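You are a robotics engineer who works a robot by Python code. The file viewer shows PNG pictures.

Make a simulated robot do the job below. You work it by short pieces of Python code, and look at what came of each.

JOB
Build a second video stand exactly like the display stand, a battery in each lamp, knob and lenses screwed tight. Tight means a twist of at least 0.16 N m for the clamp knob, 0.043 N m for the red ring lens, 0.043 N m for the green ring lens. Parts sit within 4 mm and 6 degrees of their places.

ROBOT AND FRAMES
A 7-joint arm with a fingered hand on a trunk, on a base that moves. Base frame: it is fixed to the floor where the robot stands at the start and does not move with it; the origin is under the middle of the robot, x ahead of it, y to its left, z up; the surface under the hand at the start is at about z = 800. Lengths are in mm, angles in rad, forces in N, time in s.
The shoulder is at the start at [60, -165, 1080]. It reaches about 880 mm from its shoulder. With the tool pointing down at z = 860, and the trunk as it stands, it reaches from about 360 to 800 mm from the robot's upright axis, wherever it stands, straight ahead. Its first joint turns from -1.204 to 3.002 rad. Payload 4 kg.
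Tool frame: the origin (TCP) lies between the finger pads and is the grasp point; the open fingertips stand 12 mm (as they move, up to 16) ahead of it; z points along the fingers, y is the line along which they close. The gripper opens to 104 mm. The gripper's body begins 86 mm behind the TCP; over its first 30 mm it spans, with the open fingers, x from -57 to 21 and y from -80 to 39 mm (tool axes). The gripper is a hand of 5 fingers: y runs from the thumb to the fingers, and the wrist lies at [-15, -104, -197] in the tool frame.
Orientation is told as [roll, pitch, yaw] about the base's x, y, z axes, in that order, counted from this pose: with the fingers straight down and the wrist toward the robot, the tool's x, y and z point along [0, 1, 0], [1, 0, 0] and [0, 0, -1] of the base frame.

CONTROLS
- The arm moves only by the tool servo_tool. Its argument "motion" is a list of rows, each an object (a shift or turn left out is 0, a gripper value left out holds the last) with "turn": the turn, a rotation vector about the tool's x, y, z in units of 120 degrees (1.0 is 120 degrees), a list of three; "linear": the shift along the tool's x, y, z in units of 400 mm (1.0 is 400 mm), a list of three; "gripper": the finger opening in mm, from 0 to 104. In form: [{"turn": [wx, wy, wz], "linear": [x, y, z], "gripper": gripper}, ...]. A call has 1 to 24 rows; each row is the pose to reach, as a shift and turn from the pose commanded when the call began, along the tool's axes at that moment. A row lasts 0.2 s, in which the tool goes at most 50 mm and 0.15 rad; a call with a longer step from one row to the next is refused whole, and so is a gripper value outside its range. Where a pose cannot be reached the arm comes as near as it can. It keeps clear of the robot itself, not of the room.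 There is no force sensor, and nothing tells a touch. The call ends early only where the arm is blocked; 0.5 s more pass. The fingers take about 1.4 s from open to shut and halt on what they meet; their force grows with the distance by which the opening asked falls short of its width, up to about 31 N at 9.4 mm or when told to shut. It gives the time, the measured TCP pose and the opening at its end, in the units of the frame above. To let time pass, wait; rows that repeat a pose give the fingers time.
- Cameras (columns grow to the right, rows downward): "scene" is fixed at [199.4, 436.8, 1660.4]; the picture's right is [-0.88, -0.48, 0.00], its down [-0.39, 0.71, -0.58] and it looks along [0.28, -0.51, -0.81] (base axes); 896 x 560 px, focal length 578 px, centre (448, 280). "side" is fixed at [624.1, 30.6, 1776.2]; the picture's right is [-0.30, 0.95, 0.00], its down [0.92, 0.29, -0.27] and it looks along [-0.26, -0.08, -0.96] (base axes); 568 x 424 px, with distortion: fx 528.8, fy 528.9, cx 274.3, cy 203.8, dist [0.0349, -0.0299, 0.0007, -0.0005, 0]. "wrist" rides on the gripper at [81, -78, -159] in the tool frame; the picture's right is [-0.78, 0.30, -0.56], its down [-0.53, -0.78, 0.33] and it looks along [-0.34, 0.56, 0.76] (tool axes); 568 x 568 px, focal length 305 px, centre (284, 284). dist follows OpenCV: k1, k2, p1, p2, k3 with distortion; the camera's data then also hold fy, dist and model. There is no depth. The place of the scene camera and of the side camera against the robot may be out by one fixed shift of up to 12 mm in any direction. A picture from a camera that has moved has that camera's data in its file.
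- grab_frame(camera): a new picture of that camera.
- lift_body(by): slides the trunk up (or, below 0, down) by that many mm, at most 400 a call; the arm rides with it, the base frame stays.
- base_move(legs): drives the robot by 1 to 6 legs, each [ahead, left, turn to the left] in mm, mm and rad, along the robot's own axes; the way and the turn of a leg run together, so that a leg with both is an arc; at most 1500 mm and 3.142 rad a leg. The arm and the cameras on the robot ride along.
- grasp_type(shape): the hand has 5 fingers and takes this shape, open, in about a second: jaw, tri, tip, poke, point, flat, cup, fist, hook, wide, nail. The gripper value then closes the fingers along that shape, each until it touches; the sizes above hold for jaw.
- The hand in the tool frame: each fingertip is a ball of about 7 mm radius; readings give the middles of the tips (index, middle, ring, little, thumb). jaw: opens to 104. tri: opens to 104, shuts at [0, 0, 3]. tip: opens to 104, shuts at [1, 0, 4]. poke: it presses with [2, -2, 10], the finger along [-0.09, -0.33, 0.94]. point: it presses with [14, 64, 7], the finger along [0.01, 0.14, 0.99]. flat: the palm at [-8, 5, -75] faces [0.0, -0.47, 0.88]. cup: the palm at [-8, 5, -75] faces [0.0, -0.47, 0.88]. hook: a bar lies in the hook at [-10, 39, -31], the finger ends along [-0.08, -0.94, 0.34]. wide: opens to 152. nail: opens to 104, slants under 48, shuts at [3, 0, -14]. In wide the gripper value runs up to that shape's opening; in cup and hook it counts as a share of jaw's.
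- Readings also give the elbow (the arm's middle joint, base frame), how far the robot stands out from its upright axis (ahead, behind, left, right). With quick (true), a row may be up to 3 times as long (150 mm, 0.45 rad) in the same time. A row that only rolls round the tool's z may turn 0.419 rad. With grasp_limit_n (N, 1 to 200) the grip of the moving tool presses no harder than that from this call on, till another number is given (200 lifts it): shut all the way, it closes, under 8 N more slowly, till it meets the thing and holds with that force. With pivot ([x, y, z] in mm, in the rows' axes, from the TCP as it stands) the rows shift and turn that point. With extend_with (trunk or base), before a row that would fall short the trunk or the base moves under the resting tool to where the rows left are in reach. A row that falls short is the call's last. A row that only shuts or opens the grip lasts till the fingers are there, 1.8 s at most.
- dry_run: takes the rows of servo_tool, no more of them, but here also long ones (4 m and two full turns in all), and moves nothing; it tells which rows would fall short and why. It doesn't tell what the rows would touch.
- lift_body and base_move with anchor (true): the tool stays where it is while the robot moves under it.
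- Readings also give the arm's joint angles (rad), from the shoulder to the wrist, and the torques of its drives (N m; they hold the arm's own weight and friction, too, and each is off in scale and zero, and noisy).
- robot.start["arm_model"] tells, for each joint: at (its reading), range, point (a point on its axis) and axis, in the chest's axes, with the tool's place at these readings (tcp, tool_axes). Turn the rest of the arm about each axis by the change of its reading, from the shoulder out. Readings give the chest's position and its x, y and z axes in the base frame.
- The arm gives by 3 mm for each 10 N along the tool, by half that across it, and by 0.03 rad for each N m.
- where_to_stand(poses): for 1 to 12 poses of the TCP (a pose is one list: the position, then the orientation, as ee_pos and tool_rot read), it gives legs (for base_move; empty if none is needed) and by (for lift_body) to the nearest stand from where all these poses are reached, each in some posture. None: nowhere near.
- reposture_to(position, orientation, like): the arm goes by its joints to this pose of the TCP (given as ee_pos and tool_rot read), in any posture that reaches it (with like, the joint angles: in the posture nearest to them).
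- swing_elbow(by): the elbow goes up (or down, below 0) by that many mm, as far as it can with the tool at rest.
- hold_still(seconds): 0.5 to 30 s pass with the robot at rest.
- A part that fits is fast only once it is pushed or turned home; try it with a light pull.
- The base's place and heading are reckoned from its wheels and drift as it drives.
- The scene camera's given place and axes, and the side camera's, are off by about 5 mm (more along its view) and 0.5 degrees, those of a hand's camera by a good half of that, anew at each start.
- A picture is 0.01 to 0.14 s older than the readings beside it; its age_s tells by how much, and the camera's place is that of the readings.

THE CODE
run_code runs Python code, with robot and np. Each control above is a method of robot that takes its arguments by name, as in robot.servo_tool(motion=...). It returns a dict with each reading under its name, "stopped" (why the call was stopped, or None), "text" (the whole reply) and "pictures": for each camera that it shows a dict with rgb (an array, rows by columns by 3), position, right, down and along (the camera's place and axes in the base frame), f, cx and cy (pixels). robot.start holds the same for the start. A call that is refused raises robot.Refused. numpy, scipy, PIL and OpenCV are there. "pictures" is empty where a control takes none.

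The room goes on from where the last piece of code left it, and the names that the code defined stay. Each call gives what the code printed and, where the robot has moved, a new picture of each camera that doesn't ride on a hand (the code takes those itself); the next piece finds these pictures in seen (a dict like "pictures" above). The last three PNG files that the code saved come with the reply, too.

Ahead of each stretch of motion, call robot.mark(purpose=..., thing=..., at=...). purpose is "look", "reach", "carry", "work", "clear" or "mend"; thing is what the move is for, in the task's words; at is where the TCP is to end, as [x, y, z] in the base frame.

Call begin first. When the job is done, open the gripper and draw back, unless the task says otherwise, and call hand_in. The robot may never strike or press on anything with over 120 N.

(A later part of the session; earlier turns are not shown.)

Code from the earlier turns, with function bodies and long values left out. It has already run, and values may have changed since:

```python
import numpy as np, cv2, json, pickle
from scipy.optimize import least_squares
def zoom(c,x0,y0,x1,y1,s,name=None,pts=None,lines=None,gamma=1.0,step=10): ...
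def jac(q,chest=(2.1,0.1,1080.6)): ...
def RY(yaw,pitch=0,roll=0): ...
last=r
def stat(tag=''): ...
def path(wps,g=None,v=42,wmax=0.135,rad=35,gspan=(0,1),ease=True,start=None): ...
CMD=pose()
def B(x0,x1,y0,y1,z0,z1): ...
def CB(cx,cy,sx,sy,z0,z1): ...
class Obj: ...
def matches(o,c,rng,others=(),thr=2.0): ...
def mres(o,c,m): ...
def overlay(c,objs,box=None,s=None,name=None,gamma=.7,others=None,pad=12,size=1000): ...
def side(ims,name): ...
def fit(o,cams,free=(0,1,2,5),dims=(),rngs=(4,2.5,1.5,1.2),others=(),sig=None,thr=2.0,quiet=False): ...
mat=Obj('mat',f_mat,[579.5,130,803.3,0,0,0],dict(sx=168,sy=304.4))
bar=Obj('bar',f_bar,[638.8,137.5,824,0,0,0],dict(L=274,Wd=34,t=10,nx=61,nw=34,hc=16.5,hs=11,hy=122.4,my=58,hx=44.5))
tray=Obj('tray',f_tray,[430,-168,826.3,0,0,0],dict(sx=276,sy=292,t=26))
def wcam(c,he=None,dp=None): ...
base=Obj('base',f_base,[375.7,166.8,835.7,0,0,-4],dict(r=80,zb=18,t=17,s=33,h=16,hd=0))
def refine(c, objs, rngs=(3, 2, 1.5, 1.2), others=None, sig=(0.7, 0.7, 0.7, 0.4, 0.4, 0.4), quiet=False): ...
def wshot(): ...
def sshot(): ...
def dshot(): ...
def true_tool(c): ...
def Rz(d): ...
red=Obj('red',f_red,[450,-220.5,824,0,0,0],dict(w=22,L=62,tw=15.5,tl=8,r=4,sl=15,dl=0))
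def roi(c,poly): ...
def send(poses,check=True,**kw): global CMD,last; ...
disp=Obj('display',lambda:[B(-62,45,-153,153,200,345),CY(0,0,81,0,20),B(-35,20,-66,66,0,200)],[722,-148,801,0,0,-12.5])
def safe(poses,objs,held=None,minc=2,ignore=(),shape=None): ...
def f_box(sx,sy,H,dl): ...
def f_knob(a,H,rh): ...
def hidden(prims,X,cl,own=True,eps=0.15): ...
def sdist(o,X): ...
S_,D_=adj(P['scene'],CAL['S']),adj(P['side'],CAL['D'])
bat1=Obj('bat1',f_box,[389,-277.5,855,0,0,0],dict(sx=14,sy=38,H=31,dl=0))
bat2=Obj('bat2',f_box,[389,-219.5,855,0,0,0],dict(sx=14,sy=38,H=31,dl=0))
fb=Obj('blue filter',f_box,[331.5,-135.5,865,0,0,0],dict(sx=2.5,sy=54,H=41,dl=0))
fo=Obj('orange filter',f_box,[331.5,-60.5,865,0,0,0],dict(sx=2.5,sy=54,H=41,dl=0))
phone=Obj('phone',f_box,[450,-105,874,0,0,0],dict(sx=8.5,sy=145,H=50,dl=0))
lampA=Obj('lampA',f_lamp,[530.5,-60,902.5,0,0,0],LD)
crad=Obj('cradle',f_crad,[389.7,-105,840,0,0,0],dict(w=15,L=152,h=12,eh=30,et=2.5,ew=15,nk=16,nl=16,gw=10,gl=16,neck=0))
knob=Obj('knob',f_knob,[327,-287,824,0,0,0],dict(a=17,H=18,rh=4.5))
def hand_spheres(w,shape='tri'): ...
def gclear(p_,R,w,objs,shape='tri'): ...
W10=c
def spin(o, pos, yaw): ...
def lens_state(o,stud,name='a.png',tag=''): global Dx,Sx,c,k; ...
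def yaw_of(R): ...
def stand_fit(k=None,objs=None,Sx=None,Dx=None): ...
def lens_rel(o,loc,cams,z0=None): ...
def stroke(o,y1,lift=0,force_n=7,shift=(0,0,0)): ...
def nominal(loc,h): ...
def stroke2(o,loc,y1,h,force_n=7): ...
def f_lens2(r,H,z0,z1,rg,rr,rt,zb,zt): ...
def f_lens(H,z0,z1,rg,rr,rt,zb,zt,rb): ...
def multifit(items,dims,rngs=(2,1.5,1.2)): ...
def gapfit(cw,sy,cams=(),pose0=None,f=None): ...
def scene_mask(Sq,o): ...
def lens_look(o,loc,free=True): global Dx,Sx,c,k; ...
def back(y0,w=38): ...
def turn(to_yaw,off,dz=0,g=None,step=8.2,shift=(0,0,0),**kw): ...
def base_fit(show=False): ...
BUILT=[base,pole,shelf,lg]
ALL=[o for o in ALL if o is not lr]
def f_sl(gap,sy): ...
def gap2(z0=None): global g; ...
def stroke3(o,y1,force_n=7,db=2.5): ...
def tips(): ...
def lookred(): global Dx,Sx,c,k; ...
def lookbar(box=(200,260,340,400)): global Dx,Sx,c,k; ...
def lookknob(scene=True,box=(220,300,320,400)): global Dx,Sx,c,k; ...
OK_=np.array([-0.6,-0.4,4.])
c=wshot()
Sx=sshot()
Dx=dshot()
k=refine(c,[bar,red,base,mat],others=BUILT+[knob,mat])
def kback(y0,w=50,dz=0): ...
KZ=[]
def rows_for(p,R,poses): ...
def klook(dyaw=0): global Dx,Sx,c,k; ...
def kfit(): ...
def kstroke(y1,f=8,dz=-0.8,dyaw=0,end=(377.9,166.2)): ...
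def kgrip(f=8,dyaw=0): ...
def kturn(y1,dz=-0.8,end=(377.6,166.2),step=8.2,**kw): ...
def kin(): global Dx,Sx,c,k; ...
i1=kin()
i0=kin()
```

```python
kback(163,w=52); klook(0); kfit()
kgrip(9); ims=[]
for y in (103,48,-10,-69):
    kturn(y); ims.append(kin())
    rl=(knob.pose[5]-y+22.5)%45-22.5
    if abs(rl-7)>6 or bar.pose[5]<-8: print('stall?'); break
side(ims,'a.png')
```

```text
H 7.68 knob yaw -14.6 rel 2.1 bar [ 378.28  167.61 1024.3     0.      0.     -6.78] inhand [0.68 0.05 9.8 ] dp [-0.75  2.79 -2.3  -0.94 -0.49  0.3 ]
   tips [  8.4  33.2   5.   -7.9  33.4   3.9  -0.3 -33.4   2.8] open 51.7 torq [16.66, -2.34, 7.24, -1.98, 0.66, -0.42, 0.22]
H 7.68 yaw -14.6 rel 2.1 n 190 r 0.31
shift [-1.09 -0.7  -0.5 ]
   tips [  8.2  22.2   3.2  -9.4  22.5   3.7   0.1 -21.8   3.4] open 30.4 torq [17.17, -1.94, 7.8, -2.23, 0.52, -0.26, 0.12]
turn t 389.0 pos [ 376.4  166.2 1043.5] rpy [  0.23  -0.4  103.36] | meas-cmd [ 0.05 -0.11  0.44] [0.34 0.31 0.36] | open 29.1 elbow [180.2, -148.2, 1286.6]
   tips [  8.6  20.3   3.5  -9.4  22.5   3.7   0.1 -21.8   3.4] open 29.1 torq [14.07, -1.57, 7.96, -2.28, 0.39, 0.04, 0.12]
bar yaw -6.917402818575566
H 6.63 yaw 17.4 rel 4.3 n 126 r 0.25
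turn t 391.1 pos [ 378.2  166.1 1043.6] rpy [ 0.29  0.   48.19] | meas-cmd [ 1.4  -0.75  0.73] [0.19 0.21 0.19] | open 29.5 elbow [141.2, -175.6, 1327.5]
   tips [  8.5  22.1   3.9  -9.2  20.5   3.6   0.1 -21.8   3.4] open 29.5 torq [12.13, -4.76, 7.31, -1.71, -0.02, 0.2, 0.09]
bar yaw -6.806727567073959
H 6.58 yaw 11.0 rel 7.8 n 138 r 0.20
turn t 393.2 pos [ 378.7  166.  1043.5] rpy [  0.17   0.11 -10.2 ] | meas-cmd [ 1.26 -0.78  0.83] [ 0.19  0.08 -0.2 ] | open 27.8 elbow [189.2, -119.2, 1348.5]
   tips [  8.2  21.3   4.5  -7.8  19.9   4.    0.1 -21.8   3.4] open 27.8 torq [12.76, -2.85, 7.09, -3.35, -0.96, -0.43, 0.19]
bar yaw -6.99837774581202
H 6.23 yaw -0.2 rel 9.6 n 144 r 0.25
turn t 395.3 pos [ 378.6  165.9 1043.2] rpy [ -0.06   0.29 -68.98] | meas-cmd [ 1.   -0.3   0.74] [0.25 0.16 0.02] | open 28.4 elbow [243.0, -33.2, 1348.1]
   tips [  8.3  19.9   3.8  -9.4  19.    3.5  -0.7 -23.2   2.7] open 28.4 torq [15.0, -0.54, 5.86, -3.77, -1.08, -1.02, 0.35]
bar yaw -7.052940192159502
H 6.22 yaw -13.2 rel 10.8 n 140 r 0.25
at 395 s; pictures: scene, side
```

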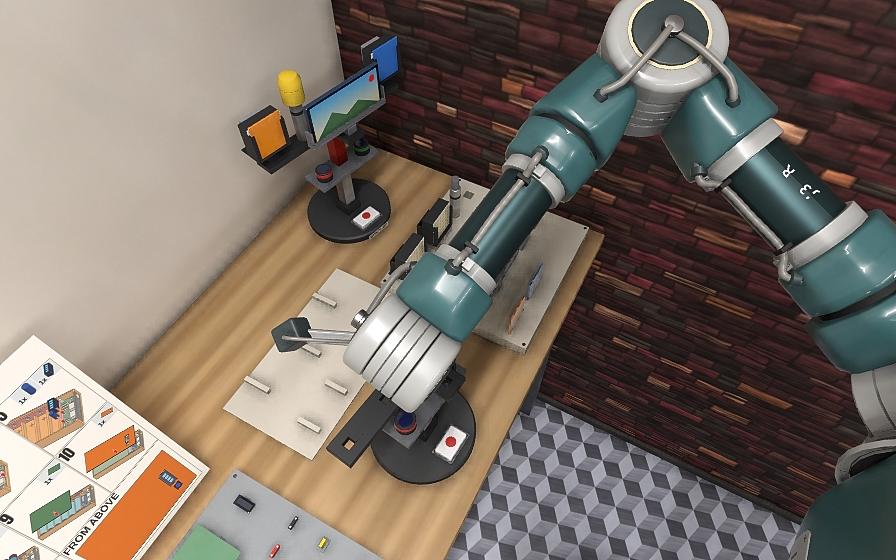

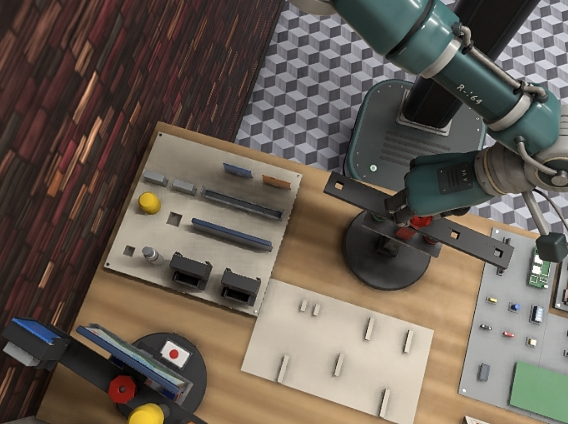

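```python
kback(122,w=52); kin()
kgrip(13); ims=[]
for y in (80,38,-4,-40,-69):
    kturn(y,dz=-0.4); ims.append(kin())
    rl=(knob.pose[5]-y+22.5)%45-22.5
    if abs(rl-5)>7 or bar.pose[5]<-8: print('stall?'); break
side(ims[-3:],'a.png')
```

```text
bar yaw -6.801887109014282
H 6.15 yaw -12.2 rel 0.8 n 194 r 0.31
shift [-2.37  1.65 -1.37]
   tips [  9.4  19.5   4.   -7.8  21.2   3.9   0.4 -22.8   3.2] open 28.7 torq [16.32, -1.88, 8.23, -0.92, 0.8, 0.0, 0.19]
turn t 404.2 pos [ 377.9  169.4 1039. ] rpy [ 0.29  0.11 79.98] | meas-cmd [ 2.26  1.39 -2.01] [-0.06  0.3  -0.02] | open 27.3 elbow [161.1, -171.1, 1284.5]
   tips [  9.5  18.4   3.6  -9.5  20.5   4.4  -1.3 -22.8   3. ] open 27.3 torq [13.33, -3.23, 7.96, -1.53, 0.36, 0.76, 0.15]
bar yaw -6.916059458614397
H 5.96 yaw -7.7 rel 2.2 n 125 r 0.22
turn t 405.9 pos [ 378.8  167.9 1041.3] rpy [ 0.29 -0.06 37.93] | meas-cmd [ 2.49 -0.    0.36] [ 0.26  0.13 -0.07] | open 27.4 elbow [146.7, -172.1, 1317.9]
   tips [  7.4  20.6   5.1  -9.5  20.5   4.4   0.1 -23.3   3.5] open 27.4 torq [12.53, -3.61, 8.39, -2.38, -0.44, 0.39, 0.2]
bar yaw -6.895855756059061
H 5.98 yaw -6.2 rel 0.7 n 131 r 0.25
turn t 407.8 pos [ 378.8  167.8 1041.3] rpy [ 0.34 -0.06 -4.18] | meas-cmd [1.78 0.37 0.44] [ 0.34 -0.08 -0.18] | open 27.1 elbow [185.5, -130.7, 1333.2]
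   tips [  7.4  20.6   5.1  -9.5  20.5   4.4   0.4 -21.4   2.9] open 27.1 torq [13.3, -3.76, 7.5, -1.54, -0.46, -0.1, 0.12]
bar yaw -6.669833940482868
H 5.59 yaw -3.4 rel 0.7 n 127 r 0.30
turn t 409.4 pos [ 378.5  167.9 1039.8] rpy [  0.    -0.06 -39.88] | meas-cmd [ 1.06  1.12 -1.  ] [-0.04 -0.04  0.12] | open 27.1 elbow [228.0, -74.8, 1339.5]
   tips [  8.2  19.8   3.2  -9.5  20.5   4.4  -1.  -22.7   2.9] open 27.1 torq [13.7, -1.27, 6.2, -2.41, -0.43, -0.49, 0.11]
bar yaw -6.834527234360802
H 5.54 yaw 5.9 rel 0.7 n 125 r 0.31
turn t 410.8 pos [ 379.6  167.  1039. ] rpy [ -0.34   0.17 -68.87] | meas-cmd [ 2.    0.8  -1.75] [0.04 0.38 0.13] | open 26.5 elbow [245.2, -34.9, 1339.3]
   tips [  8.3  19.3   3.2  -7.2  20.1   3.8  -2.9 -22.    2.7] open 26.5 torq [14.7, -1.42, 6.51, -3.13, -0.71, -0.81, 0.31]
bar yaw -7.023963112864406
H 5.14 yaw -10.6 rel 13.3 n 125 r 0.28
stall?
at 411 s; pictures: scene, side, a.png
```

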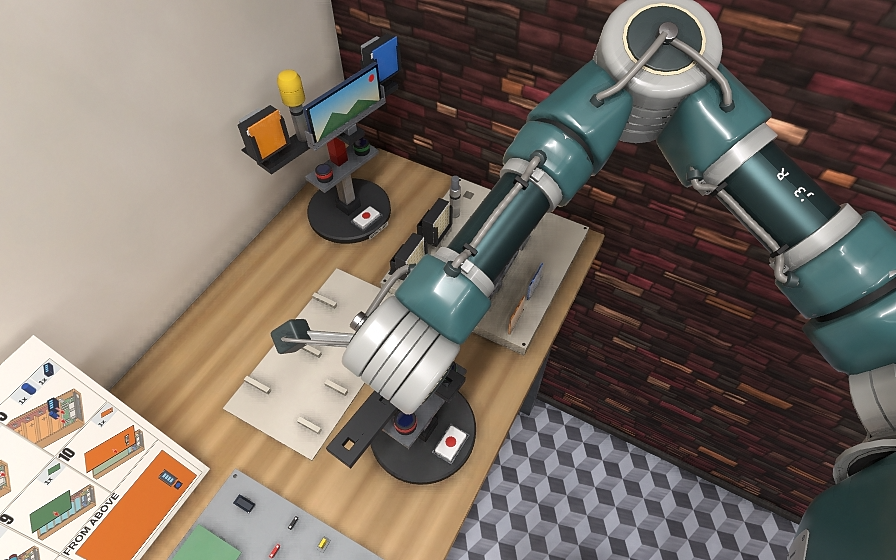

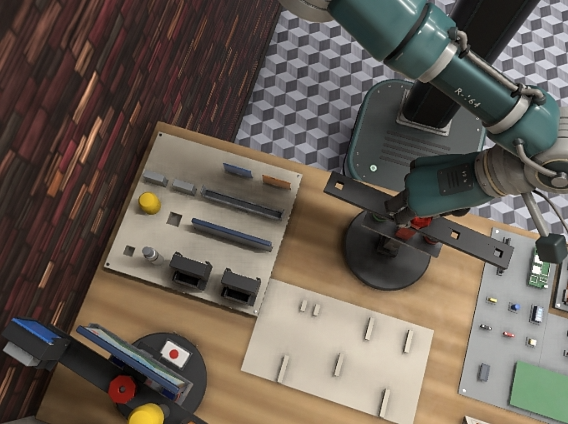

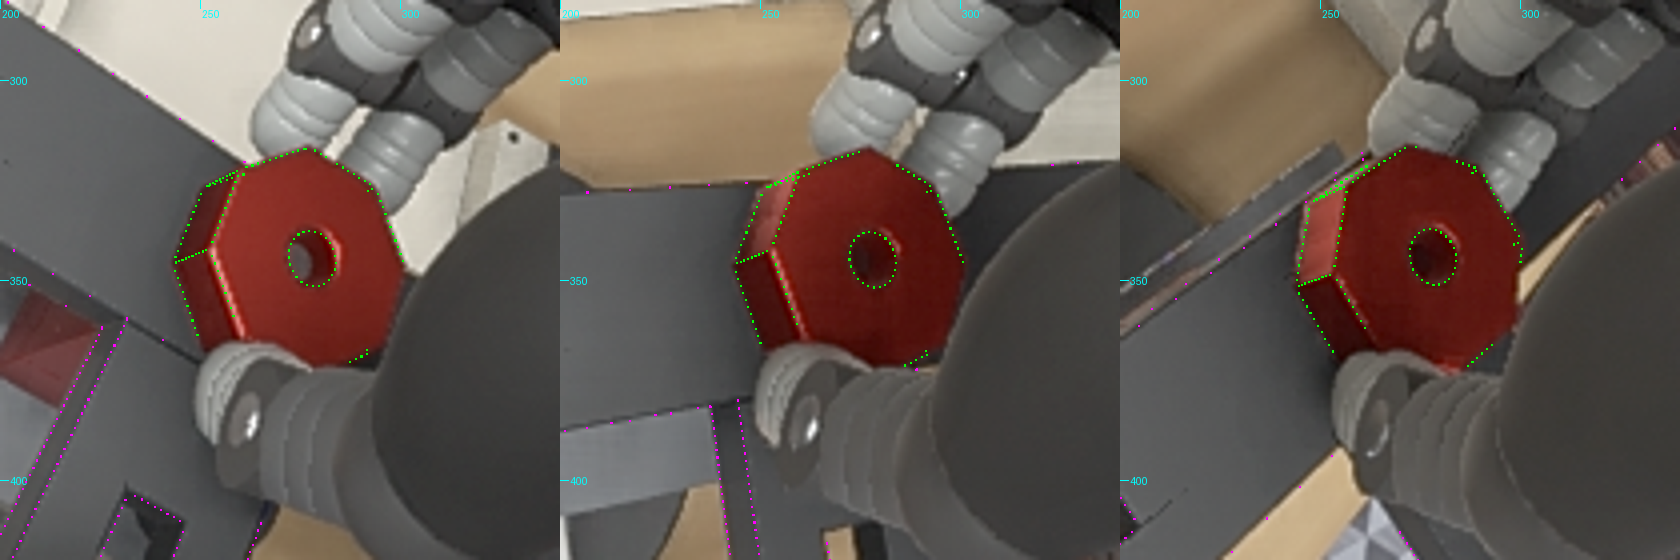

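```python
def kmore(y1,f):
    p,R=CMD; y0=yaw_of(R); c0=p+R@OK_; n=int(np.ceil(abs(y1-y0)/4))
    send([(c0-RY(y)@OK_,RY(y),0) for y in np.linspace(y0,y1,n+1)],grasp_limit_n=f); stat('twist'); tips()
    return kin()
i0=kmore(-81,20)
b=base_fit()
side([i0],'a.png')
```

```text
twist t 412.0 pos [ 379.1  167.5 1038.7] rpy [ -0.23  -0.23 -80.44] | meas-cmd [ 1.55  1.44 -2.05] [-0.26  0.19  0.56] | open 25.4 elbow [249.8, -15.7, 1350.7]
   tips [  8.3  19.3   3.2  -7.5  19.    4.4  -3.2 -20.9   1.4] open 25.4 torq [15.05, -0.11, 6.6, -3.51, -0.58, -0.72, 0.47]
bar yaw -7.072626235893699
H 5.28 yaw -20.0 rel 15.5 n 130 r 0.26
base [377.83 168.1  836.27   0.     0.    -3.92] {} sd [0.11 0.12 0.29] [('sc', 253, 0.18), ('si', 134, 0.14)]
at 412 s; pictures: scene, side, a.png
```

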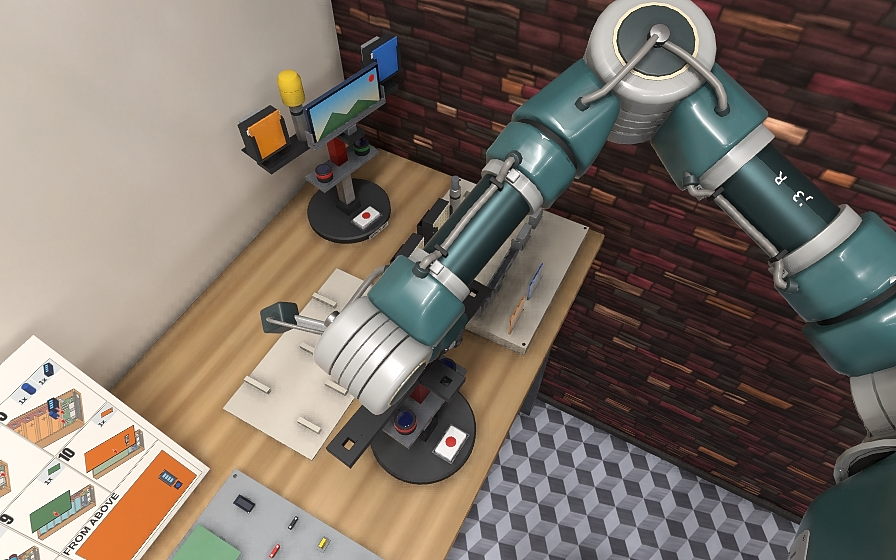

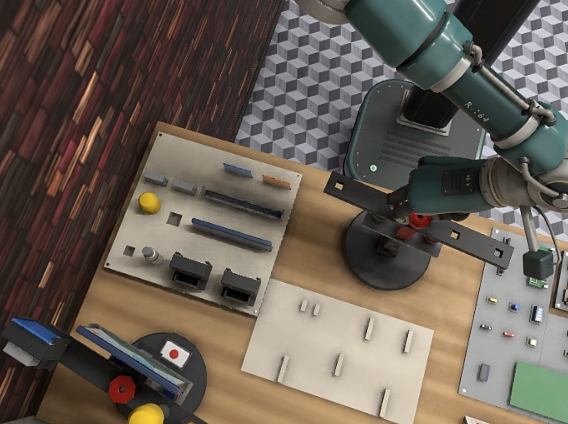

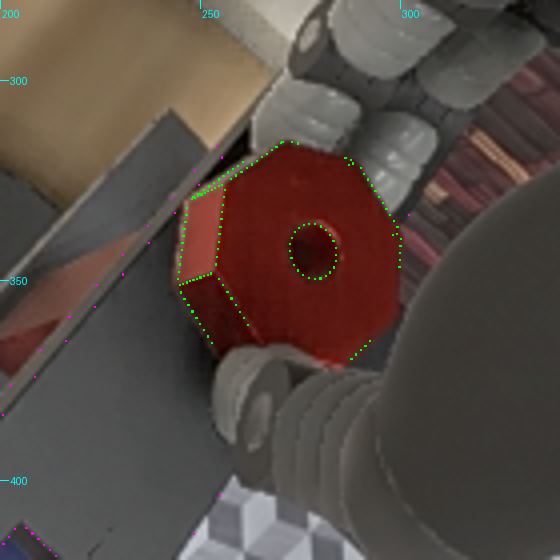

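```python
i0=kmore(-88,20); L1=dict(last)
send([(CMD[0],CMD[1],52)]); stat('open'); tips(); L0=dict(last)
q=np.array(L0['joint angles']); J=jac(q).copy(); J[:3]/=1000
dt=np.array(L1['joint torques'])-np.array(L0['joint torques'])
W=np.diag(1/np.array([.5,.5,.4,.4,.15,.15,.05]))
A=J.T[:,[0,1,2,5]]; x,res,_,_=np.linalg.lstsq(W@A,W@dt,rcond=None); print('F,Tz applied',x,'sd',np.sqrt(np.diag(np.linalg.inv(A.T@W@W@A))))
print('yaw give',np.degrees(L1['tool_rot'][2]-L0['tool_rot'][2]),'->',(L1['tool_rot'][2]-L0['tool_rot'][2])/.03,'Nm')
i1=kin(); b=base_fit(); side([i0,i1],'a.png')
```

```text
twist t 413.1 pos [ 378.4  167.7 1039.6] rpy [ -0.17   0.34 -87.55] | meas-cmd [ 0.89  1.72 -1.15] [0.34 0.19 0.45] | open 24.8 elbow [248.4, -7.5, 1358.5]
   tips [  8.3  19.3   3.2  -7.5  19.    4.4  -1.8 -22.4   2.6] open 24.8 torq [16.78, -0.57, 6.12, -4.46, -0.86, -0.87, 0.49]
bar yaw -7.1065872661611955
H 6.00 yaw 17.8 rel 15.4 n 130 r 0.26
open t 414.8 pos [ 379.5  165.7 1040.9] rpy [ -0.17   0.29 -88.01] | meas-cmd [ 1.99 -0.28  0.15] [ 0.28  0.18 -0.01] | open 52.0 elbow [249.8, -6.0, 1357.2]
   tips [  9.4  32.2   3.3  -8.6  32.8   3.7  -0.9 -34.4   3.1] open 52.0 torq [15.49, -1.08, 6.42, -2.7, -0.21, -0.8, 0.17]
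F,Tz applied [ 3.43 -0.91  0.91 -0.24] sd [0.6  0.63 0.88 0.06]
yaw give 0.458366236104659 -> 0.26666666666666694 Nm
bar yaw -6.840112964131316
H 6.27 yaw 16.8 rel 14.9 n 183 r 0.26
base [377.83 168.09 836.27   0.     0.    -3.99] {} sd [0.11 0.12 0.29] [('sc', 260, 0.18), ('si', 128, 0.16)]
at 415 s; pictures: scene, side, a.png
```

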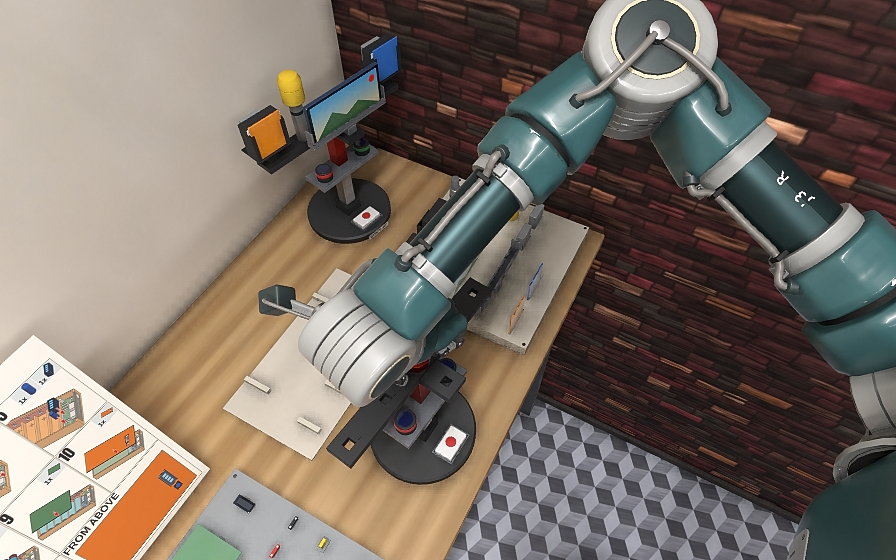

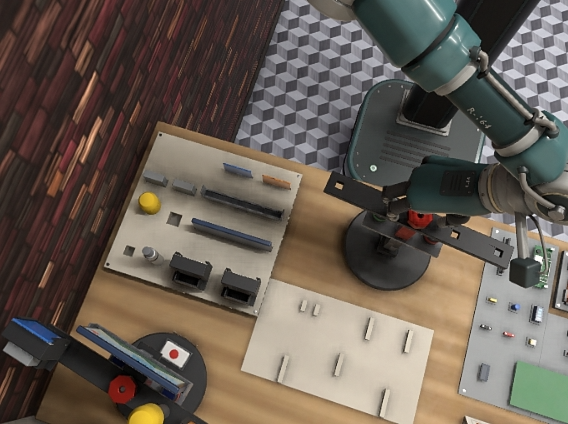

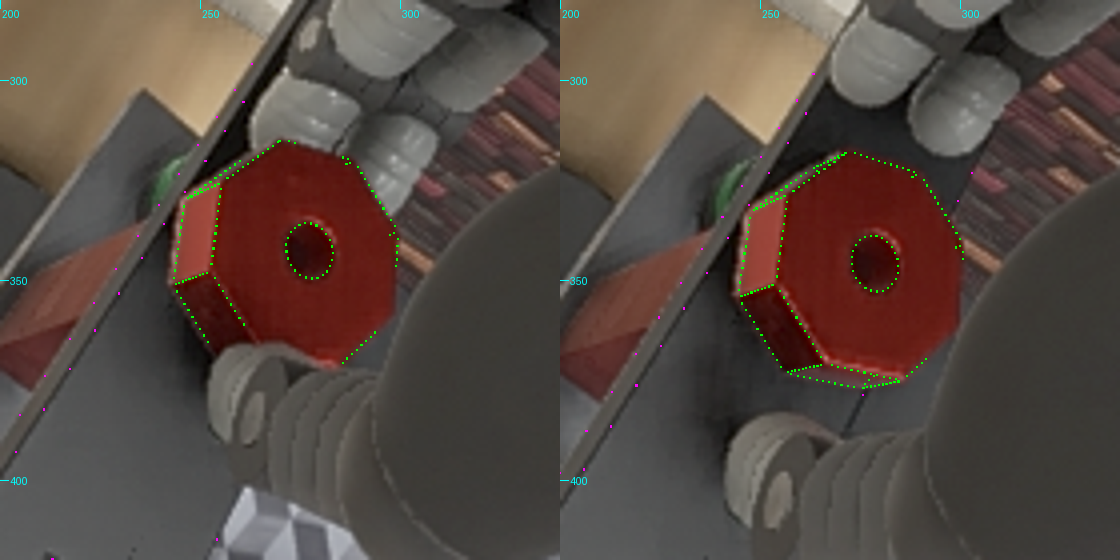

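```python
knob.pose[:]=[378.25,167.6,1030.3,0,0,17]; BUILT.append(knob); bar.pose[5]=-6.8
p0=CMD[0].copy(); GC=np.array([389.93+1.5,-105.5,850.0])
ps=path([(p0+[0,0,42],CMD[1]),(np.array([388,-30,1075.]),RY(-30)),(GC+[0,0,130],RY(0)),(GC+[0,0,42],RY(0))],g=32,gspan=(0.2,0.8))
safe(ps,ALL+BUILT+[disp],minc=2)
robot.mark(purpose='reach',thing='phone cradle',at=GC.tolist())
send(ps); stat(); tips()
c=wshot(); Sx=sshot(); Sx['cam']='scene'; Dx=dshot(); Dx['cam']='side'
k=refine(c,[crad,phone,fo,fb],others=ALL); tt=true_tool(c); print(tt[0],CMD[0])
b2=Obj('bar',bar.f,bar.pose,dict(bar.dims)); fit(b2,[Sx,Dx],free=range(6),rngs=(4,2.5,1.5,1.2),others=[red,knob],sig=[1,1,1,2,2,3])
k2=Obj('knob',f_knob,knob.pose,dict(knob.dims)); fit(k2,[Sx,Dx],free=(0,1,2,5),rngs=(2.5,1.5,1.2),sig=[1,1,2,5])
overlay(k,[crad,phone,fo,fb],(60,180,400,520),3,'a.png')
```

```text
16 rows; clearance {'red': (21.7, 'th', 0), 'bar': (12.3, 'th', 0), 'knob': (7.4, 'th', 0)}
 t 418.6 pos [ 389.6 -105.9  892.1] rpy [ 0.17  0.34 -0.29] | meas-cmd [-1.83 -0.4   0.1 ] [ 0.17  0.34 -0.29] | open 32.0 elbow [27.2, -239.0, 1235.4]
   tips [  8.7  22.3   4.5  -9.   23.6   3.7   0.3 -24.2   2.8] open 32.0 torq [8.94, -4.18, 7.9, -0.5, -0.36, 0.38, 0.19]
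dp [-0.22  1.02 -1.62 -0.52 -0.75 -0.09] [('cradle', 203), ('phone', 97), ('orange filter', 193), ('blue filter', 219)]
[ 390.18 -104.42  889.92] [ 391.43 -105.5   892.  ]
bar [ 378.01  168.19 1025.6     0.05    0.33   -6.8 ] {'L': 279.37, 'Wd': 33.65, 't': 9.7, 'nx': 59.7, 'nw': 33.84, 'hc': 16.31, 'hs': 10.45, 'hy': 121.93, 'my': 57.97, 'hx': 43.95} sd [0.06 0.1  0.18 0.11 0.38 0.05] [('sc', 338, 0.14), ('si', 259, 0.21)]
knob [ 378.03  168.37 1031.01    0.      0.     17.78] {'a': 16.47, 'H': 12.1, 'rh': 4.27} sd [0.13 0.15 0.36 0.89] [('sc', 114, 0.18), ('si', 99, 0.24)]
at 419 s; pictures: scene, side, a.png
```

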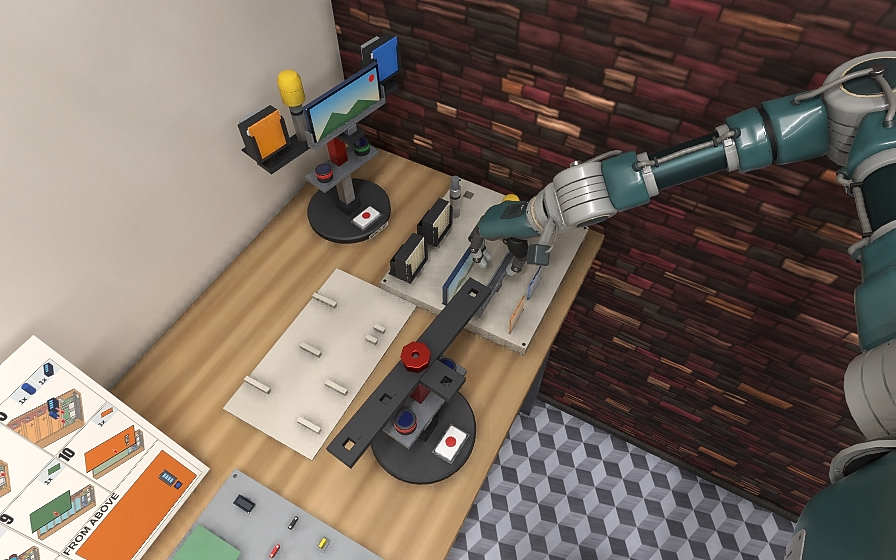

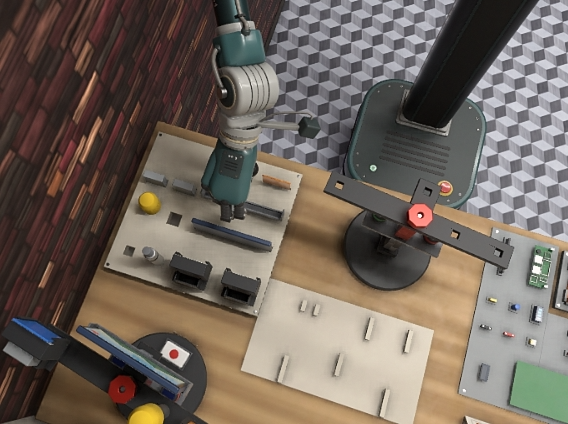

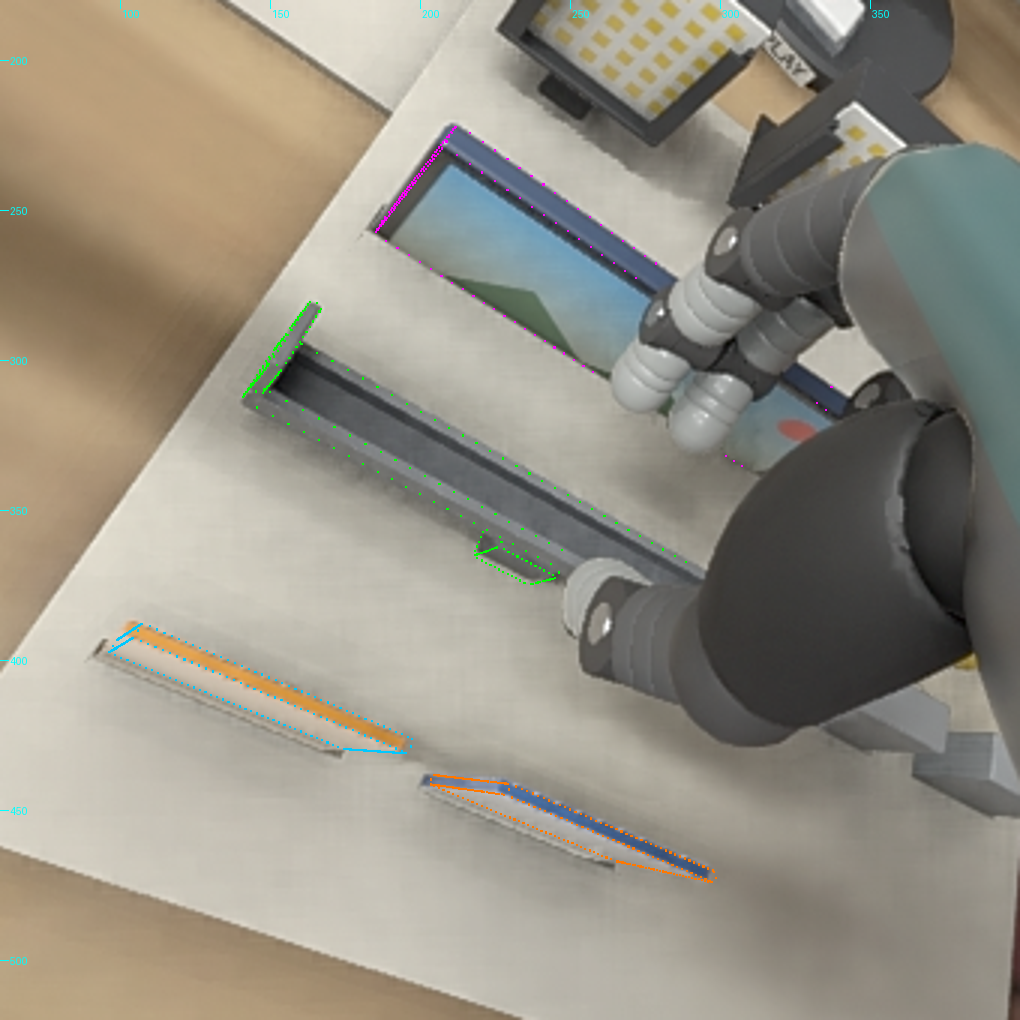

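```python
WC1=c; c['dp']=np.zeros(6); print(tray.prims(),tray.pose); k=refine(c,[tray,phone,bat2,bat1,mat],others=ALL+[tray]); print(true_tool(c)[0])
side([zoom(c,130,270,200,340,12,gamma=.8),zoom(c,195,325,265,395,12,gamma=.8)],'a.png')
side([zoom(c,205,130,345,270,6,gamma=.6),overlay(k,[crad,phone,fo,fb,lampA],(130,130,410,410),3)],'b.png')
```

```text
[('box', np.float64(-137.52289409365736), np.float64(137.52289409365736), np.float64(-145.18830346515415), np.float64(145.18830346515415), np.float64(-22.447340632964373), 0)] [ 432.79 -165.85  824.03    0.      0.     -0.  ]
dp [ 0.65 -1.26 -1.48  0.39  0.45  0.12] [('tray', 73), ('phone', 117), ('bat2', 42), ('bat1', 42), ('mat', 60)]
[ 391.05 -106.71  890.05]
at 419 s; pictures: a.png, b.png
```

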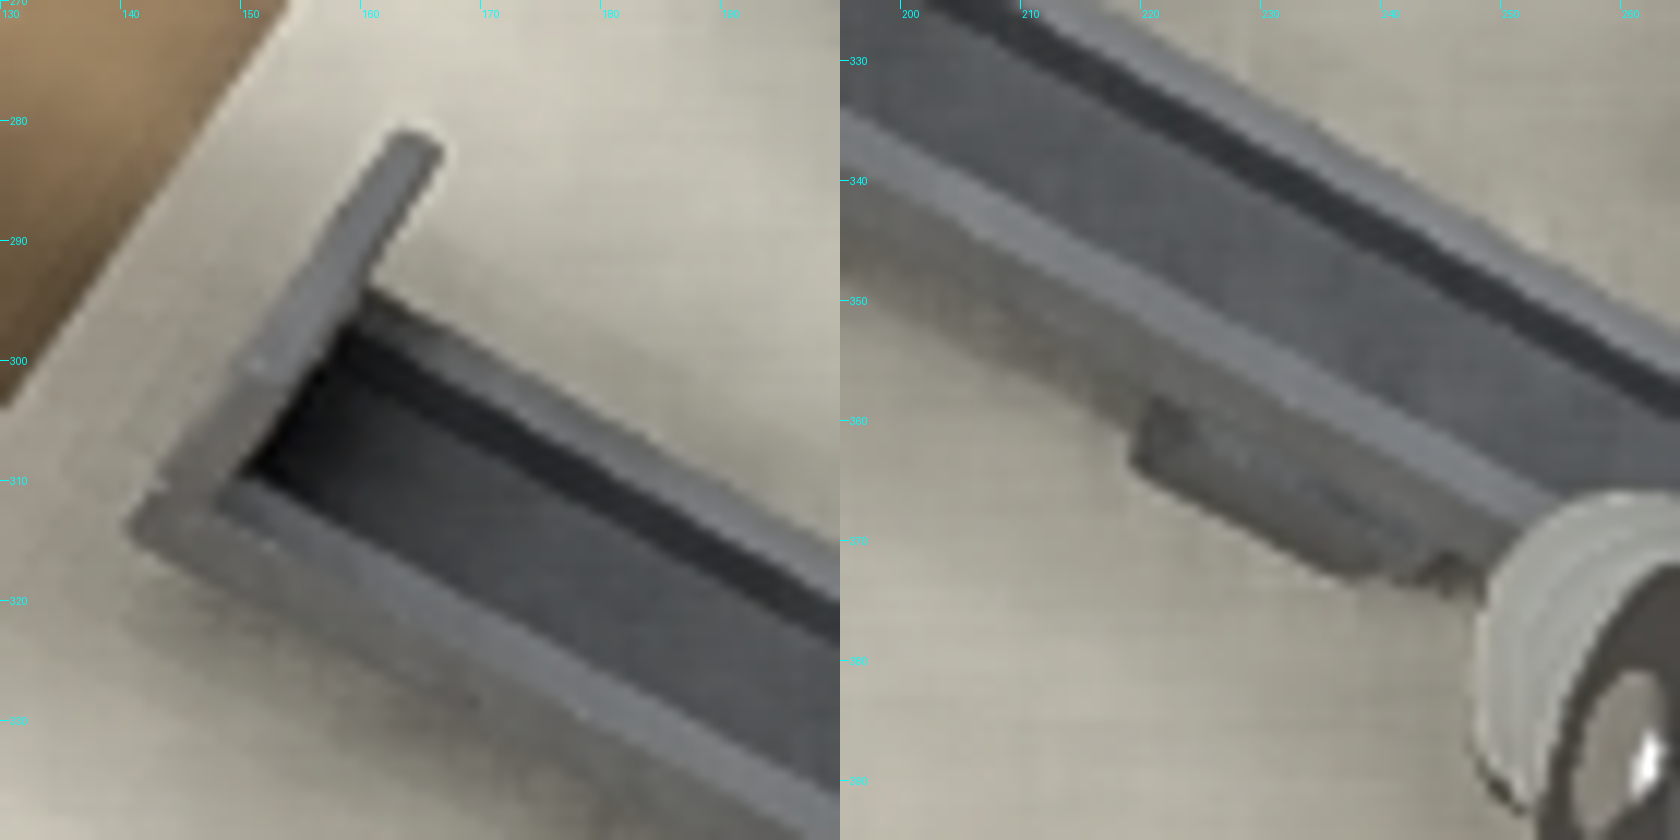

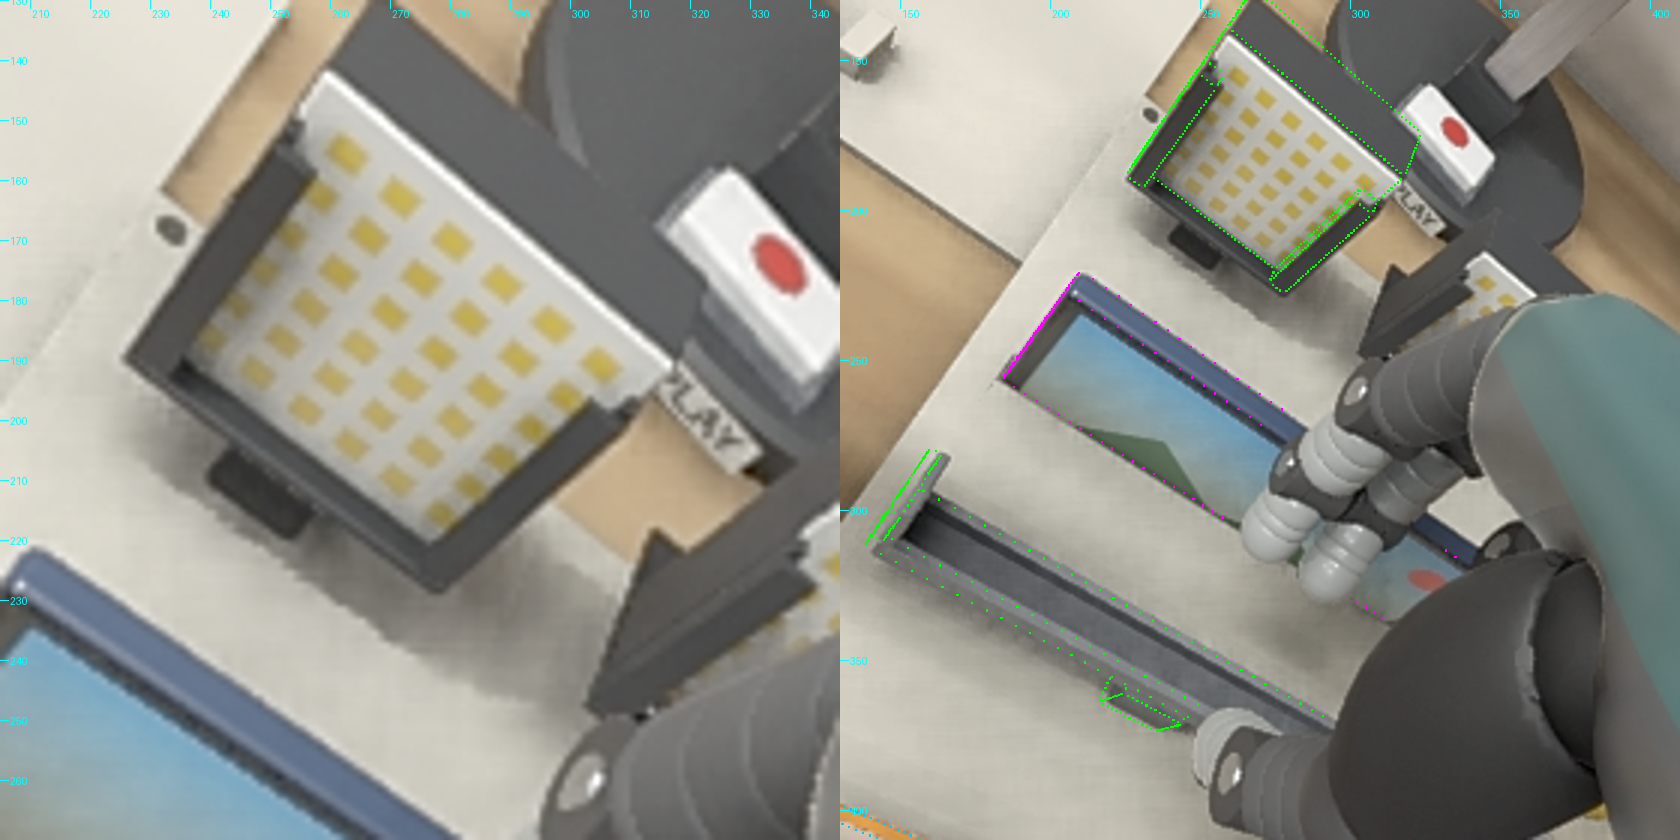

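```python
def f_crad2(w,L,h,eh,et,wi,fl,nk,nl,gw,gl,neck):
    pr=[CB(0,0,w,L,0,fl),B(-w/2,-wi/2,-L/2,L/2,0,h),B(wi/2,w/2,-L/2,L/2,0,h),CB(0,L/2-et/2,w,et,0,eh),CB(0,-L/2+et/2,w,et,0,eh),CB(0,0,nk,nk,-nl,0)]
    if neck: pr+=[CB(0,0,gw,gw,-nl-gl,-nl)]
    return pr
cr=Obj('cradle',f_crad2,[390,-105.8,840,0,0,0],dict(w=15,L=153,h=12,eh=30,et=4,wi=9,fl=4,nk=16,nl=16,gw=9.6,gl=16,neck=0))
print(type(W10),W10.keys() if hasattr(W10,'keys') else '')
for it in range(3):
    c['dp']=c['dp'] if it else np.zeros(6)
    k=refine(c,[tray,phone,bat2,bat1,mat,cr],others=[o for o in ALL if o is not crad]+[tray,cr],quiet=True)
    fit(cr,[k,S_,D_],free=(0,1,2,5),dims=('w','L','h','eh','et','wi','fl','nk'),rngs=(2,1.5,1.2,1),others=[phone,fo,fb],sig=[1,1,.3,1]+[1.5]*8)
    cr.dims['nl']=cr.pose[2]-824
print(c['dp']*[1,1,1,57,57,57])
side([overlay(k,[cr],(130,265,270,405),6),overlay(D_,[cr],None,6)],'a.png')
```

```text
<class 'dict'> dict_keys(['position', 'right', 'down', 'along', 'f', 'cx', 'cy', 'age_s', 'rgb', 'cam', 'tool', 'tips', 'id', 'cmd', 'dp', 'mask', 'see', 'sig'])
cradle [ 389.2  -105.67  842.48    0.      0.     -0.03] {'w': 15.34, 'L': 152.73, 'h': 10.52, 'eh': 25.86, 'et': 2.86, 'wi': 10.02, 'fl': 0.04, 'nk': 15.45, 'nl': 16.0, 'gw': 9.6, 'gl': 16.0, 'neck': 0.0} sd [0.07 0.2  0.36 0.06 0.13 0.41 0.39 0.62 0.1  0.12 0.51 0.26] [('wr', 340, 0.11), ('sc', 357, 0.09), ('si', 293, 0.26)]
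cradle [ 389.17 -105.84  842.58    0.      0.     -0.01] {'w': 15.35, 'L': 153.04, 'h': 10.46, 'eh': 25.48, 'et': 2.86, 'wi': 10.0, 'fl': -0.02, 'nk': 14.89, 'nl': 18.48, 'gw': 9.6, 'gl': 16.0, 'neck': 0.0} sd [0.07 0.19 0.31 0.06 0.12 0.39 0.35 0.6  0.1  0.12 0.47 0.32] [('wr', 341, 0.11), ('sc', 348, 0.09), ('si', 285, 0.22)]
cradle [ 389.16 -105.92  842.64    0.      0.     -0.  ] {'w': 15.37, 'L': 153.18, 'h': 10.38, 'eh': 25.28, 'et': 2.86, 'wi': 9.99, 'fl': -0.07, 'nk': 14.76, 'nl': 18.58, 'gw': 9.6, 'gl': 16.0, 'neck': 0.0} sd [0.07 0.19 0.27 0.06 0.12 0.39 0.33 0.59 0.1  0.12 0.47 0.37] [('wr', 331, 0.11), ('sc', 343, 0.09), ('si', 279, 0.21)]
[ 0.6   0.21 -1.25  0.14  0.38  0.05]
at 419 s; pictures: a.png
```

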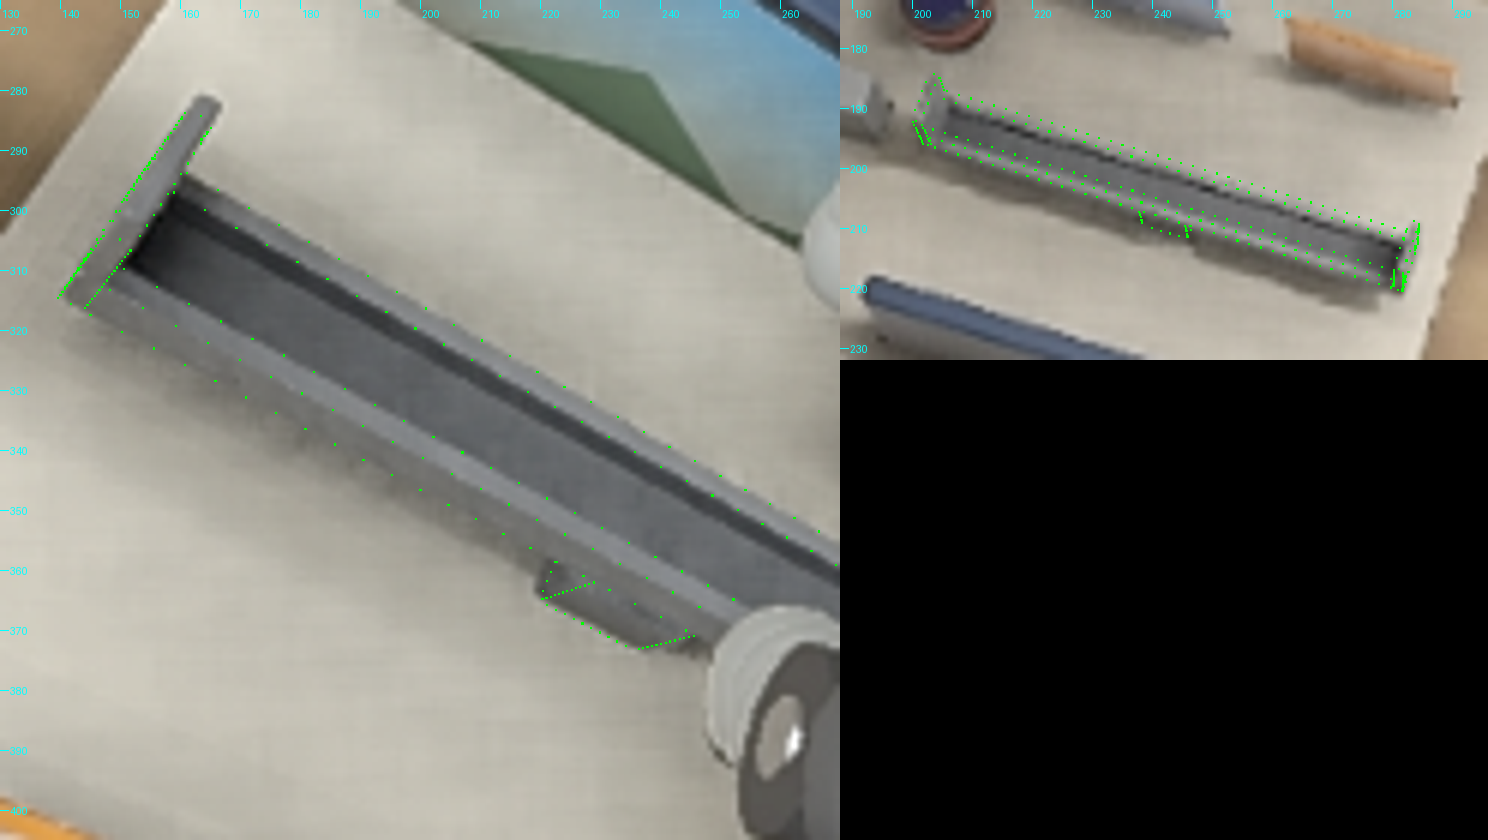

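```python
def f_crad2(w,L,h,eh,et,wi,fl,nk,nl,gw,gl,neck):
    pr=[B(-w/2,-wi/2,-L/2,L/2,0,h),B(wi/2,w/2,-L/2,L/2,0,h),B(-wi/2,wi/2,-L/2+.1,L/2-.1,0.1,fl),CB(0,L/2-et/2,w,et,h,eh),CB(0,-L/2+et/2,w,et,h,eh),CB(0,0,nk,nk,-nl,0)]
    if neck: pr+=[CB(0,0,gw,gw,-nl-gl,-nl)]
    return pr
cr=Obj('cradle',f_crad2,[389.4,-105.9,842,0,0,0],dict(w=15.2,L=153,h=11.5,eh=30,et=3,wi=9.4,fl=3,nk=15.5,nl=18,gw=9.6,gl=16,neck=0))
for it in range(3):
    k=refine(c,[tray,phone,bat2,bat1,mat,cr],others=[o for o in ALL if o is not crad]+[tray,cr],quiet=True)
    fit(cr,[k,S_,D_],free=(0,1,2,5),dims=('w','L','h','eh','et','wi','fl','nk'),rngs=(1.5,1.2,1),others=[phone,fo,fb],sig=[1,1,.3,1]+[1]*8,quiet=it<2)
    cr.dims['nl']=cr.pose[2]-824
print(c['dp']*[1,1,1,57,57,57],true_tool(c)[0])
side([overlay(k,[cr],(130,265,270,405),6),overlay(S_,[cr],None,9)],'a.png')
```

```text
cradle [ 388.89 -106.62  843.25    0.      0.     -0.04] {'w': 15.31, 'L': 154.48, 'h': 10.86, 'eh': 30.48, 'et': 2.88, 'wi': 9.94, 'fl': 4.25, 'nk': 14.02, 'nl': 19.21, 'gw': 9.6, 'gl': 16.0, 'neck': 0.0} sd [0.09 0.2  0.27 0.06 0.12 0.4  0.33 0.75 0.1  0.12 0.39 0.37] [('wr', 316, 0.13), ('sc', 295, 0.12), ('si', 195, 0.23)]
[ 0.73  0.02 -1.11  0.23  0.48  0.05] [ 391.12 -105.43  890.42]
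at 419 s; pictures: a.png
```

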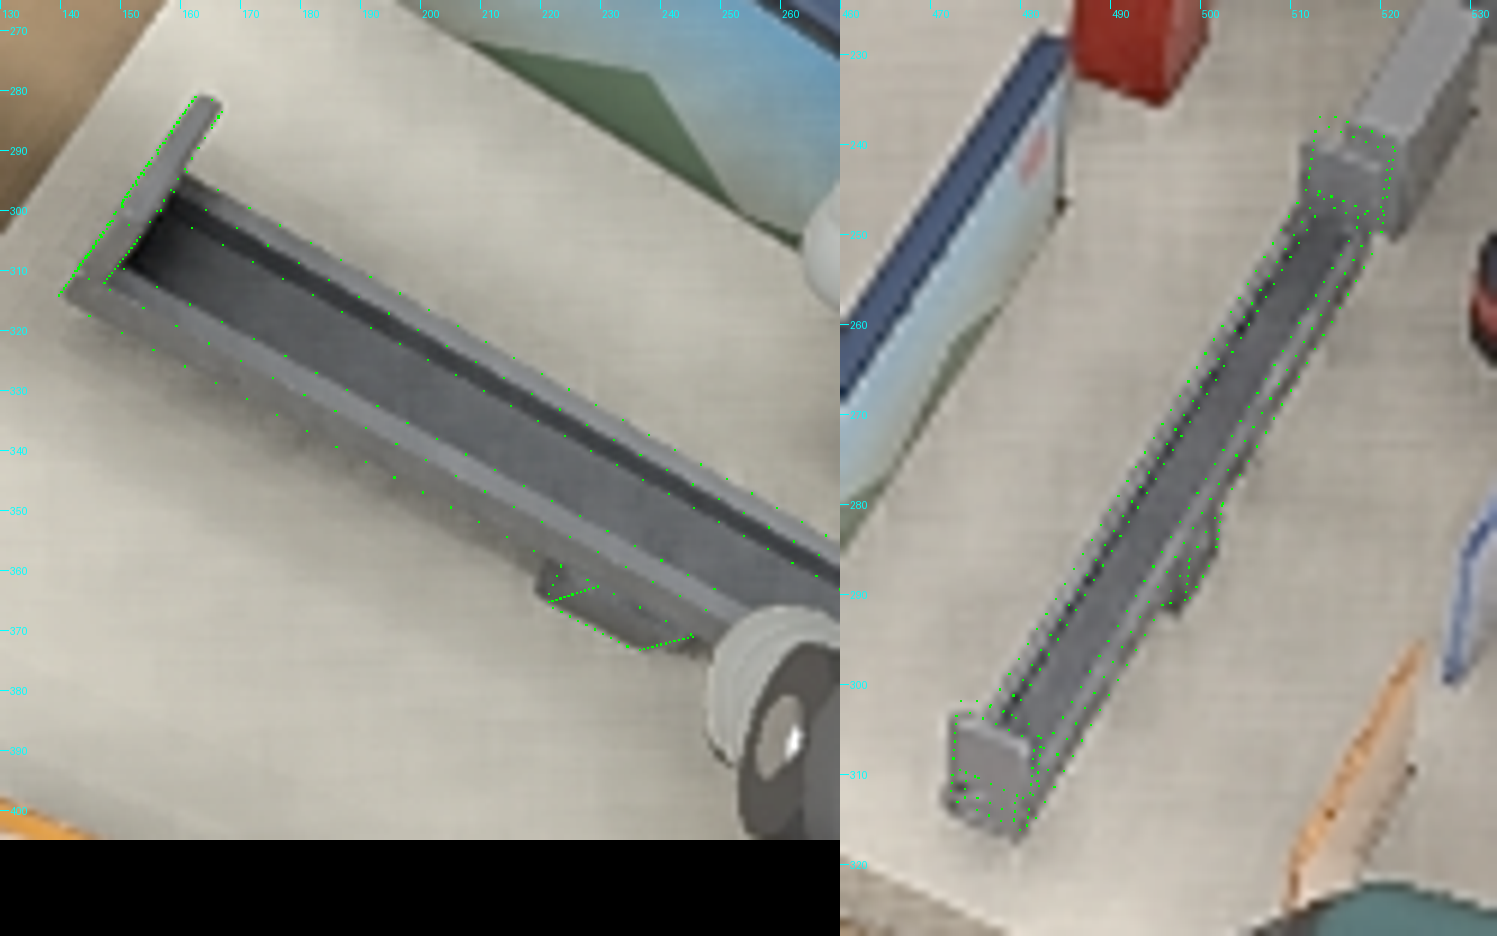

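```python
def joint(o,wcs,fixed,free,dims,statics,others,rngs=(2,1.5,1.2,1),sigc=(.8,.8,.8,.3,.3,.3),sigo=None,wf=1.0):
    # object pose and size together with the wrist shots' pose errors
    U=np.array([1,1,1,.004,.004,.004]); nf=len(free); nd=len(dims)
    x0=np.r_[o.pose[list(free)],[o.dims[d] for d in dims]]; x=np.r_[x0,np.concatenate([w.get('dp',np.zeros(6))/U for w in wcs])]
    sg=np.array(sigo if sigo is not None else [3]*(nf+nd),float)
    def put(x):
        o.pose[list(free)]=x[:nf]
        for i,d in enumerate(dims): o.dims[d]=x[nf+i]
        return [wcam(w,None,x[nf+nd+6*i:nf+nd+6*i+6]*U) for i,w in enumerate(wcs)]
    for rng in rngs:
        ks=put(x); ms=[]
        for i,kk in enumerate(ks):
            for s in [o]+statics:
                m=matches(s,kk,rng,others+[o])
                if m: ms.append((s,i,m))
        mf=[(f_,matches(o,f_,rng,others)) for f_ in fixed]; mf=[a for a in mf if a[1]]
        def f(x):
            ks=put(x)
            return np.r_[np.concatenate([mres(s,ks[i],m)/.35 for s,i,m in ms]+[wf*mres(o,f_,m)/.3 for f_,m in mf]),3*x[nf+nd:]/np.tile(sigc,len(wcs)),3*(x[:nf+nd]-x0)/sg]
        x=least_squares(f,x,loss='cauchy',f_scale=max(1,rng*.8),diff_step=None).x
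    ks=put(x)
    for i,w in enumerate(wcs): w['dp']=x[nf+nd+6*i:nf+nd+6*i+6]*U; print('dp',w['dp']*[1,1,1,57,57,57])
    print(o.name,o.pose,{d:round(float(o.dims[d]),2) for d in dims}); return ks
cr=Obj('cradle',f_crad2,[389.6,-105.6,841,0,0,0],dict(w=15.2,L=153,h=11,eh=29.5,et=3,wi=9.6,fl=3,nk=16,nl=17,gw=9.6,gl=16,neck=0))
c['dp']=np.zeros(6); c['dp'][2]=-1.5
oth=[o for o in ALL if o is not crad]
k,=joint(cr,[c],[S_,D_],(0,1,2,5),('w','L','h','eh','et','wi','fl','nk','nl'),[tray,mat,phone],oth,wf=1.5)
print(true_tool(c)[0])
side([overlay(k,[cr],(130,265,270,405),6),overlay(S_,[cr],None,9)],'a.png')
```

```text
dp [ 0.33  0.3  -1.55  0.02  0.23  0.05]
cradle [ 390.09 -105.64  838.99    0.      0.      0.01] {'w': 15.7, 'L': 152.76, 'h': 10.69, 'eh': 29.35, 'et': 2.91, 'wi': 10.19, 'fl': 3.75, 'nk': 16.63, 'nl': 14.89}
[ 390.72 -105.14  889.99]
at 419 s; pictures: a.png
```

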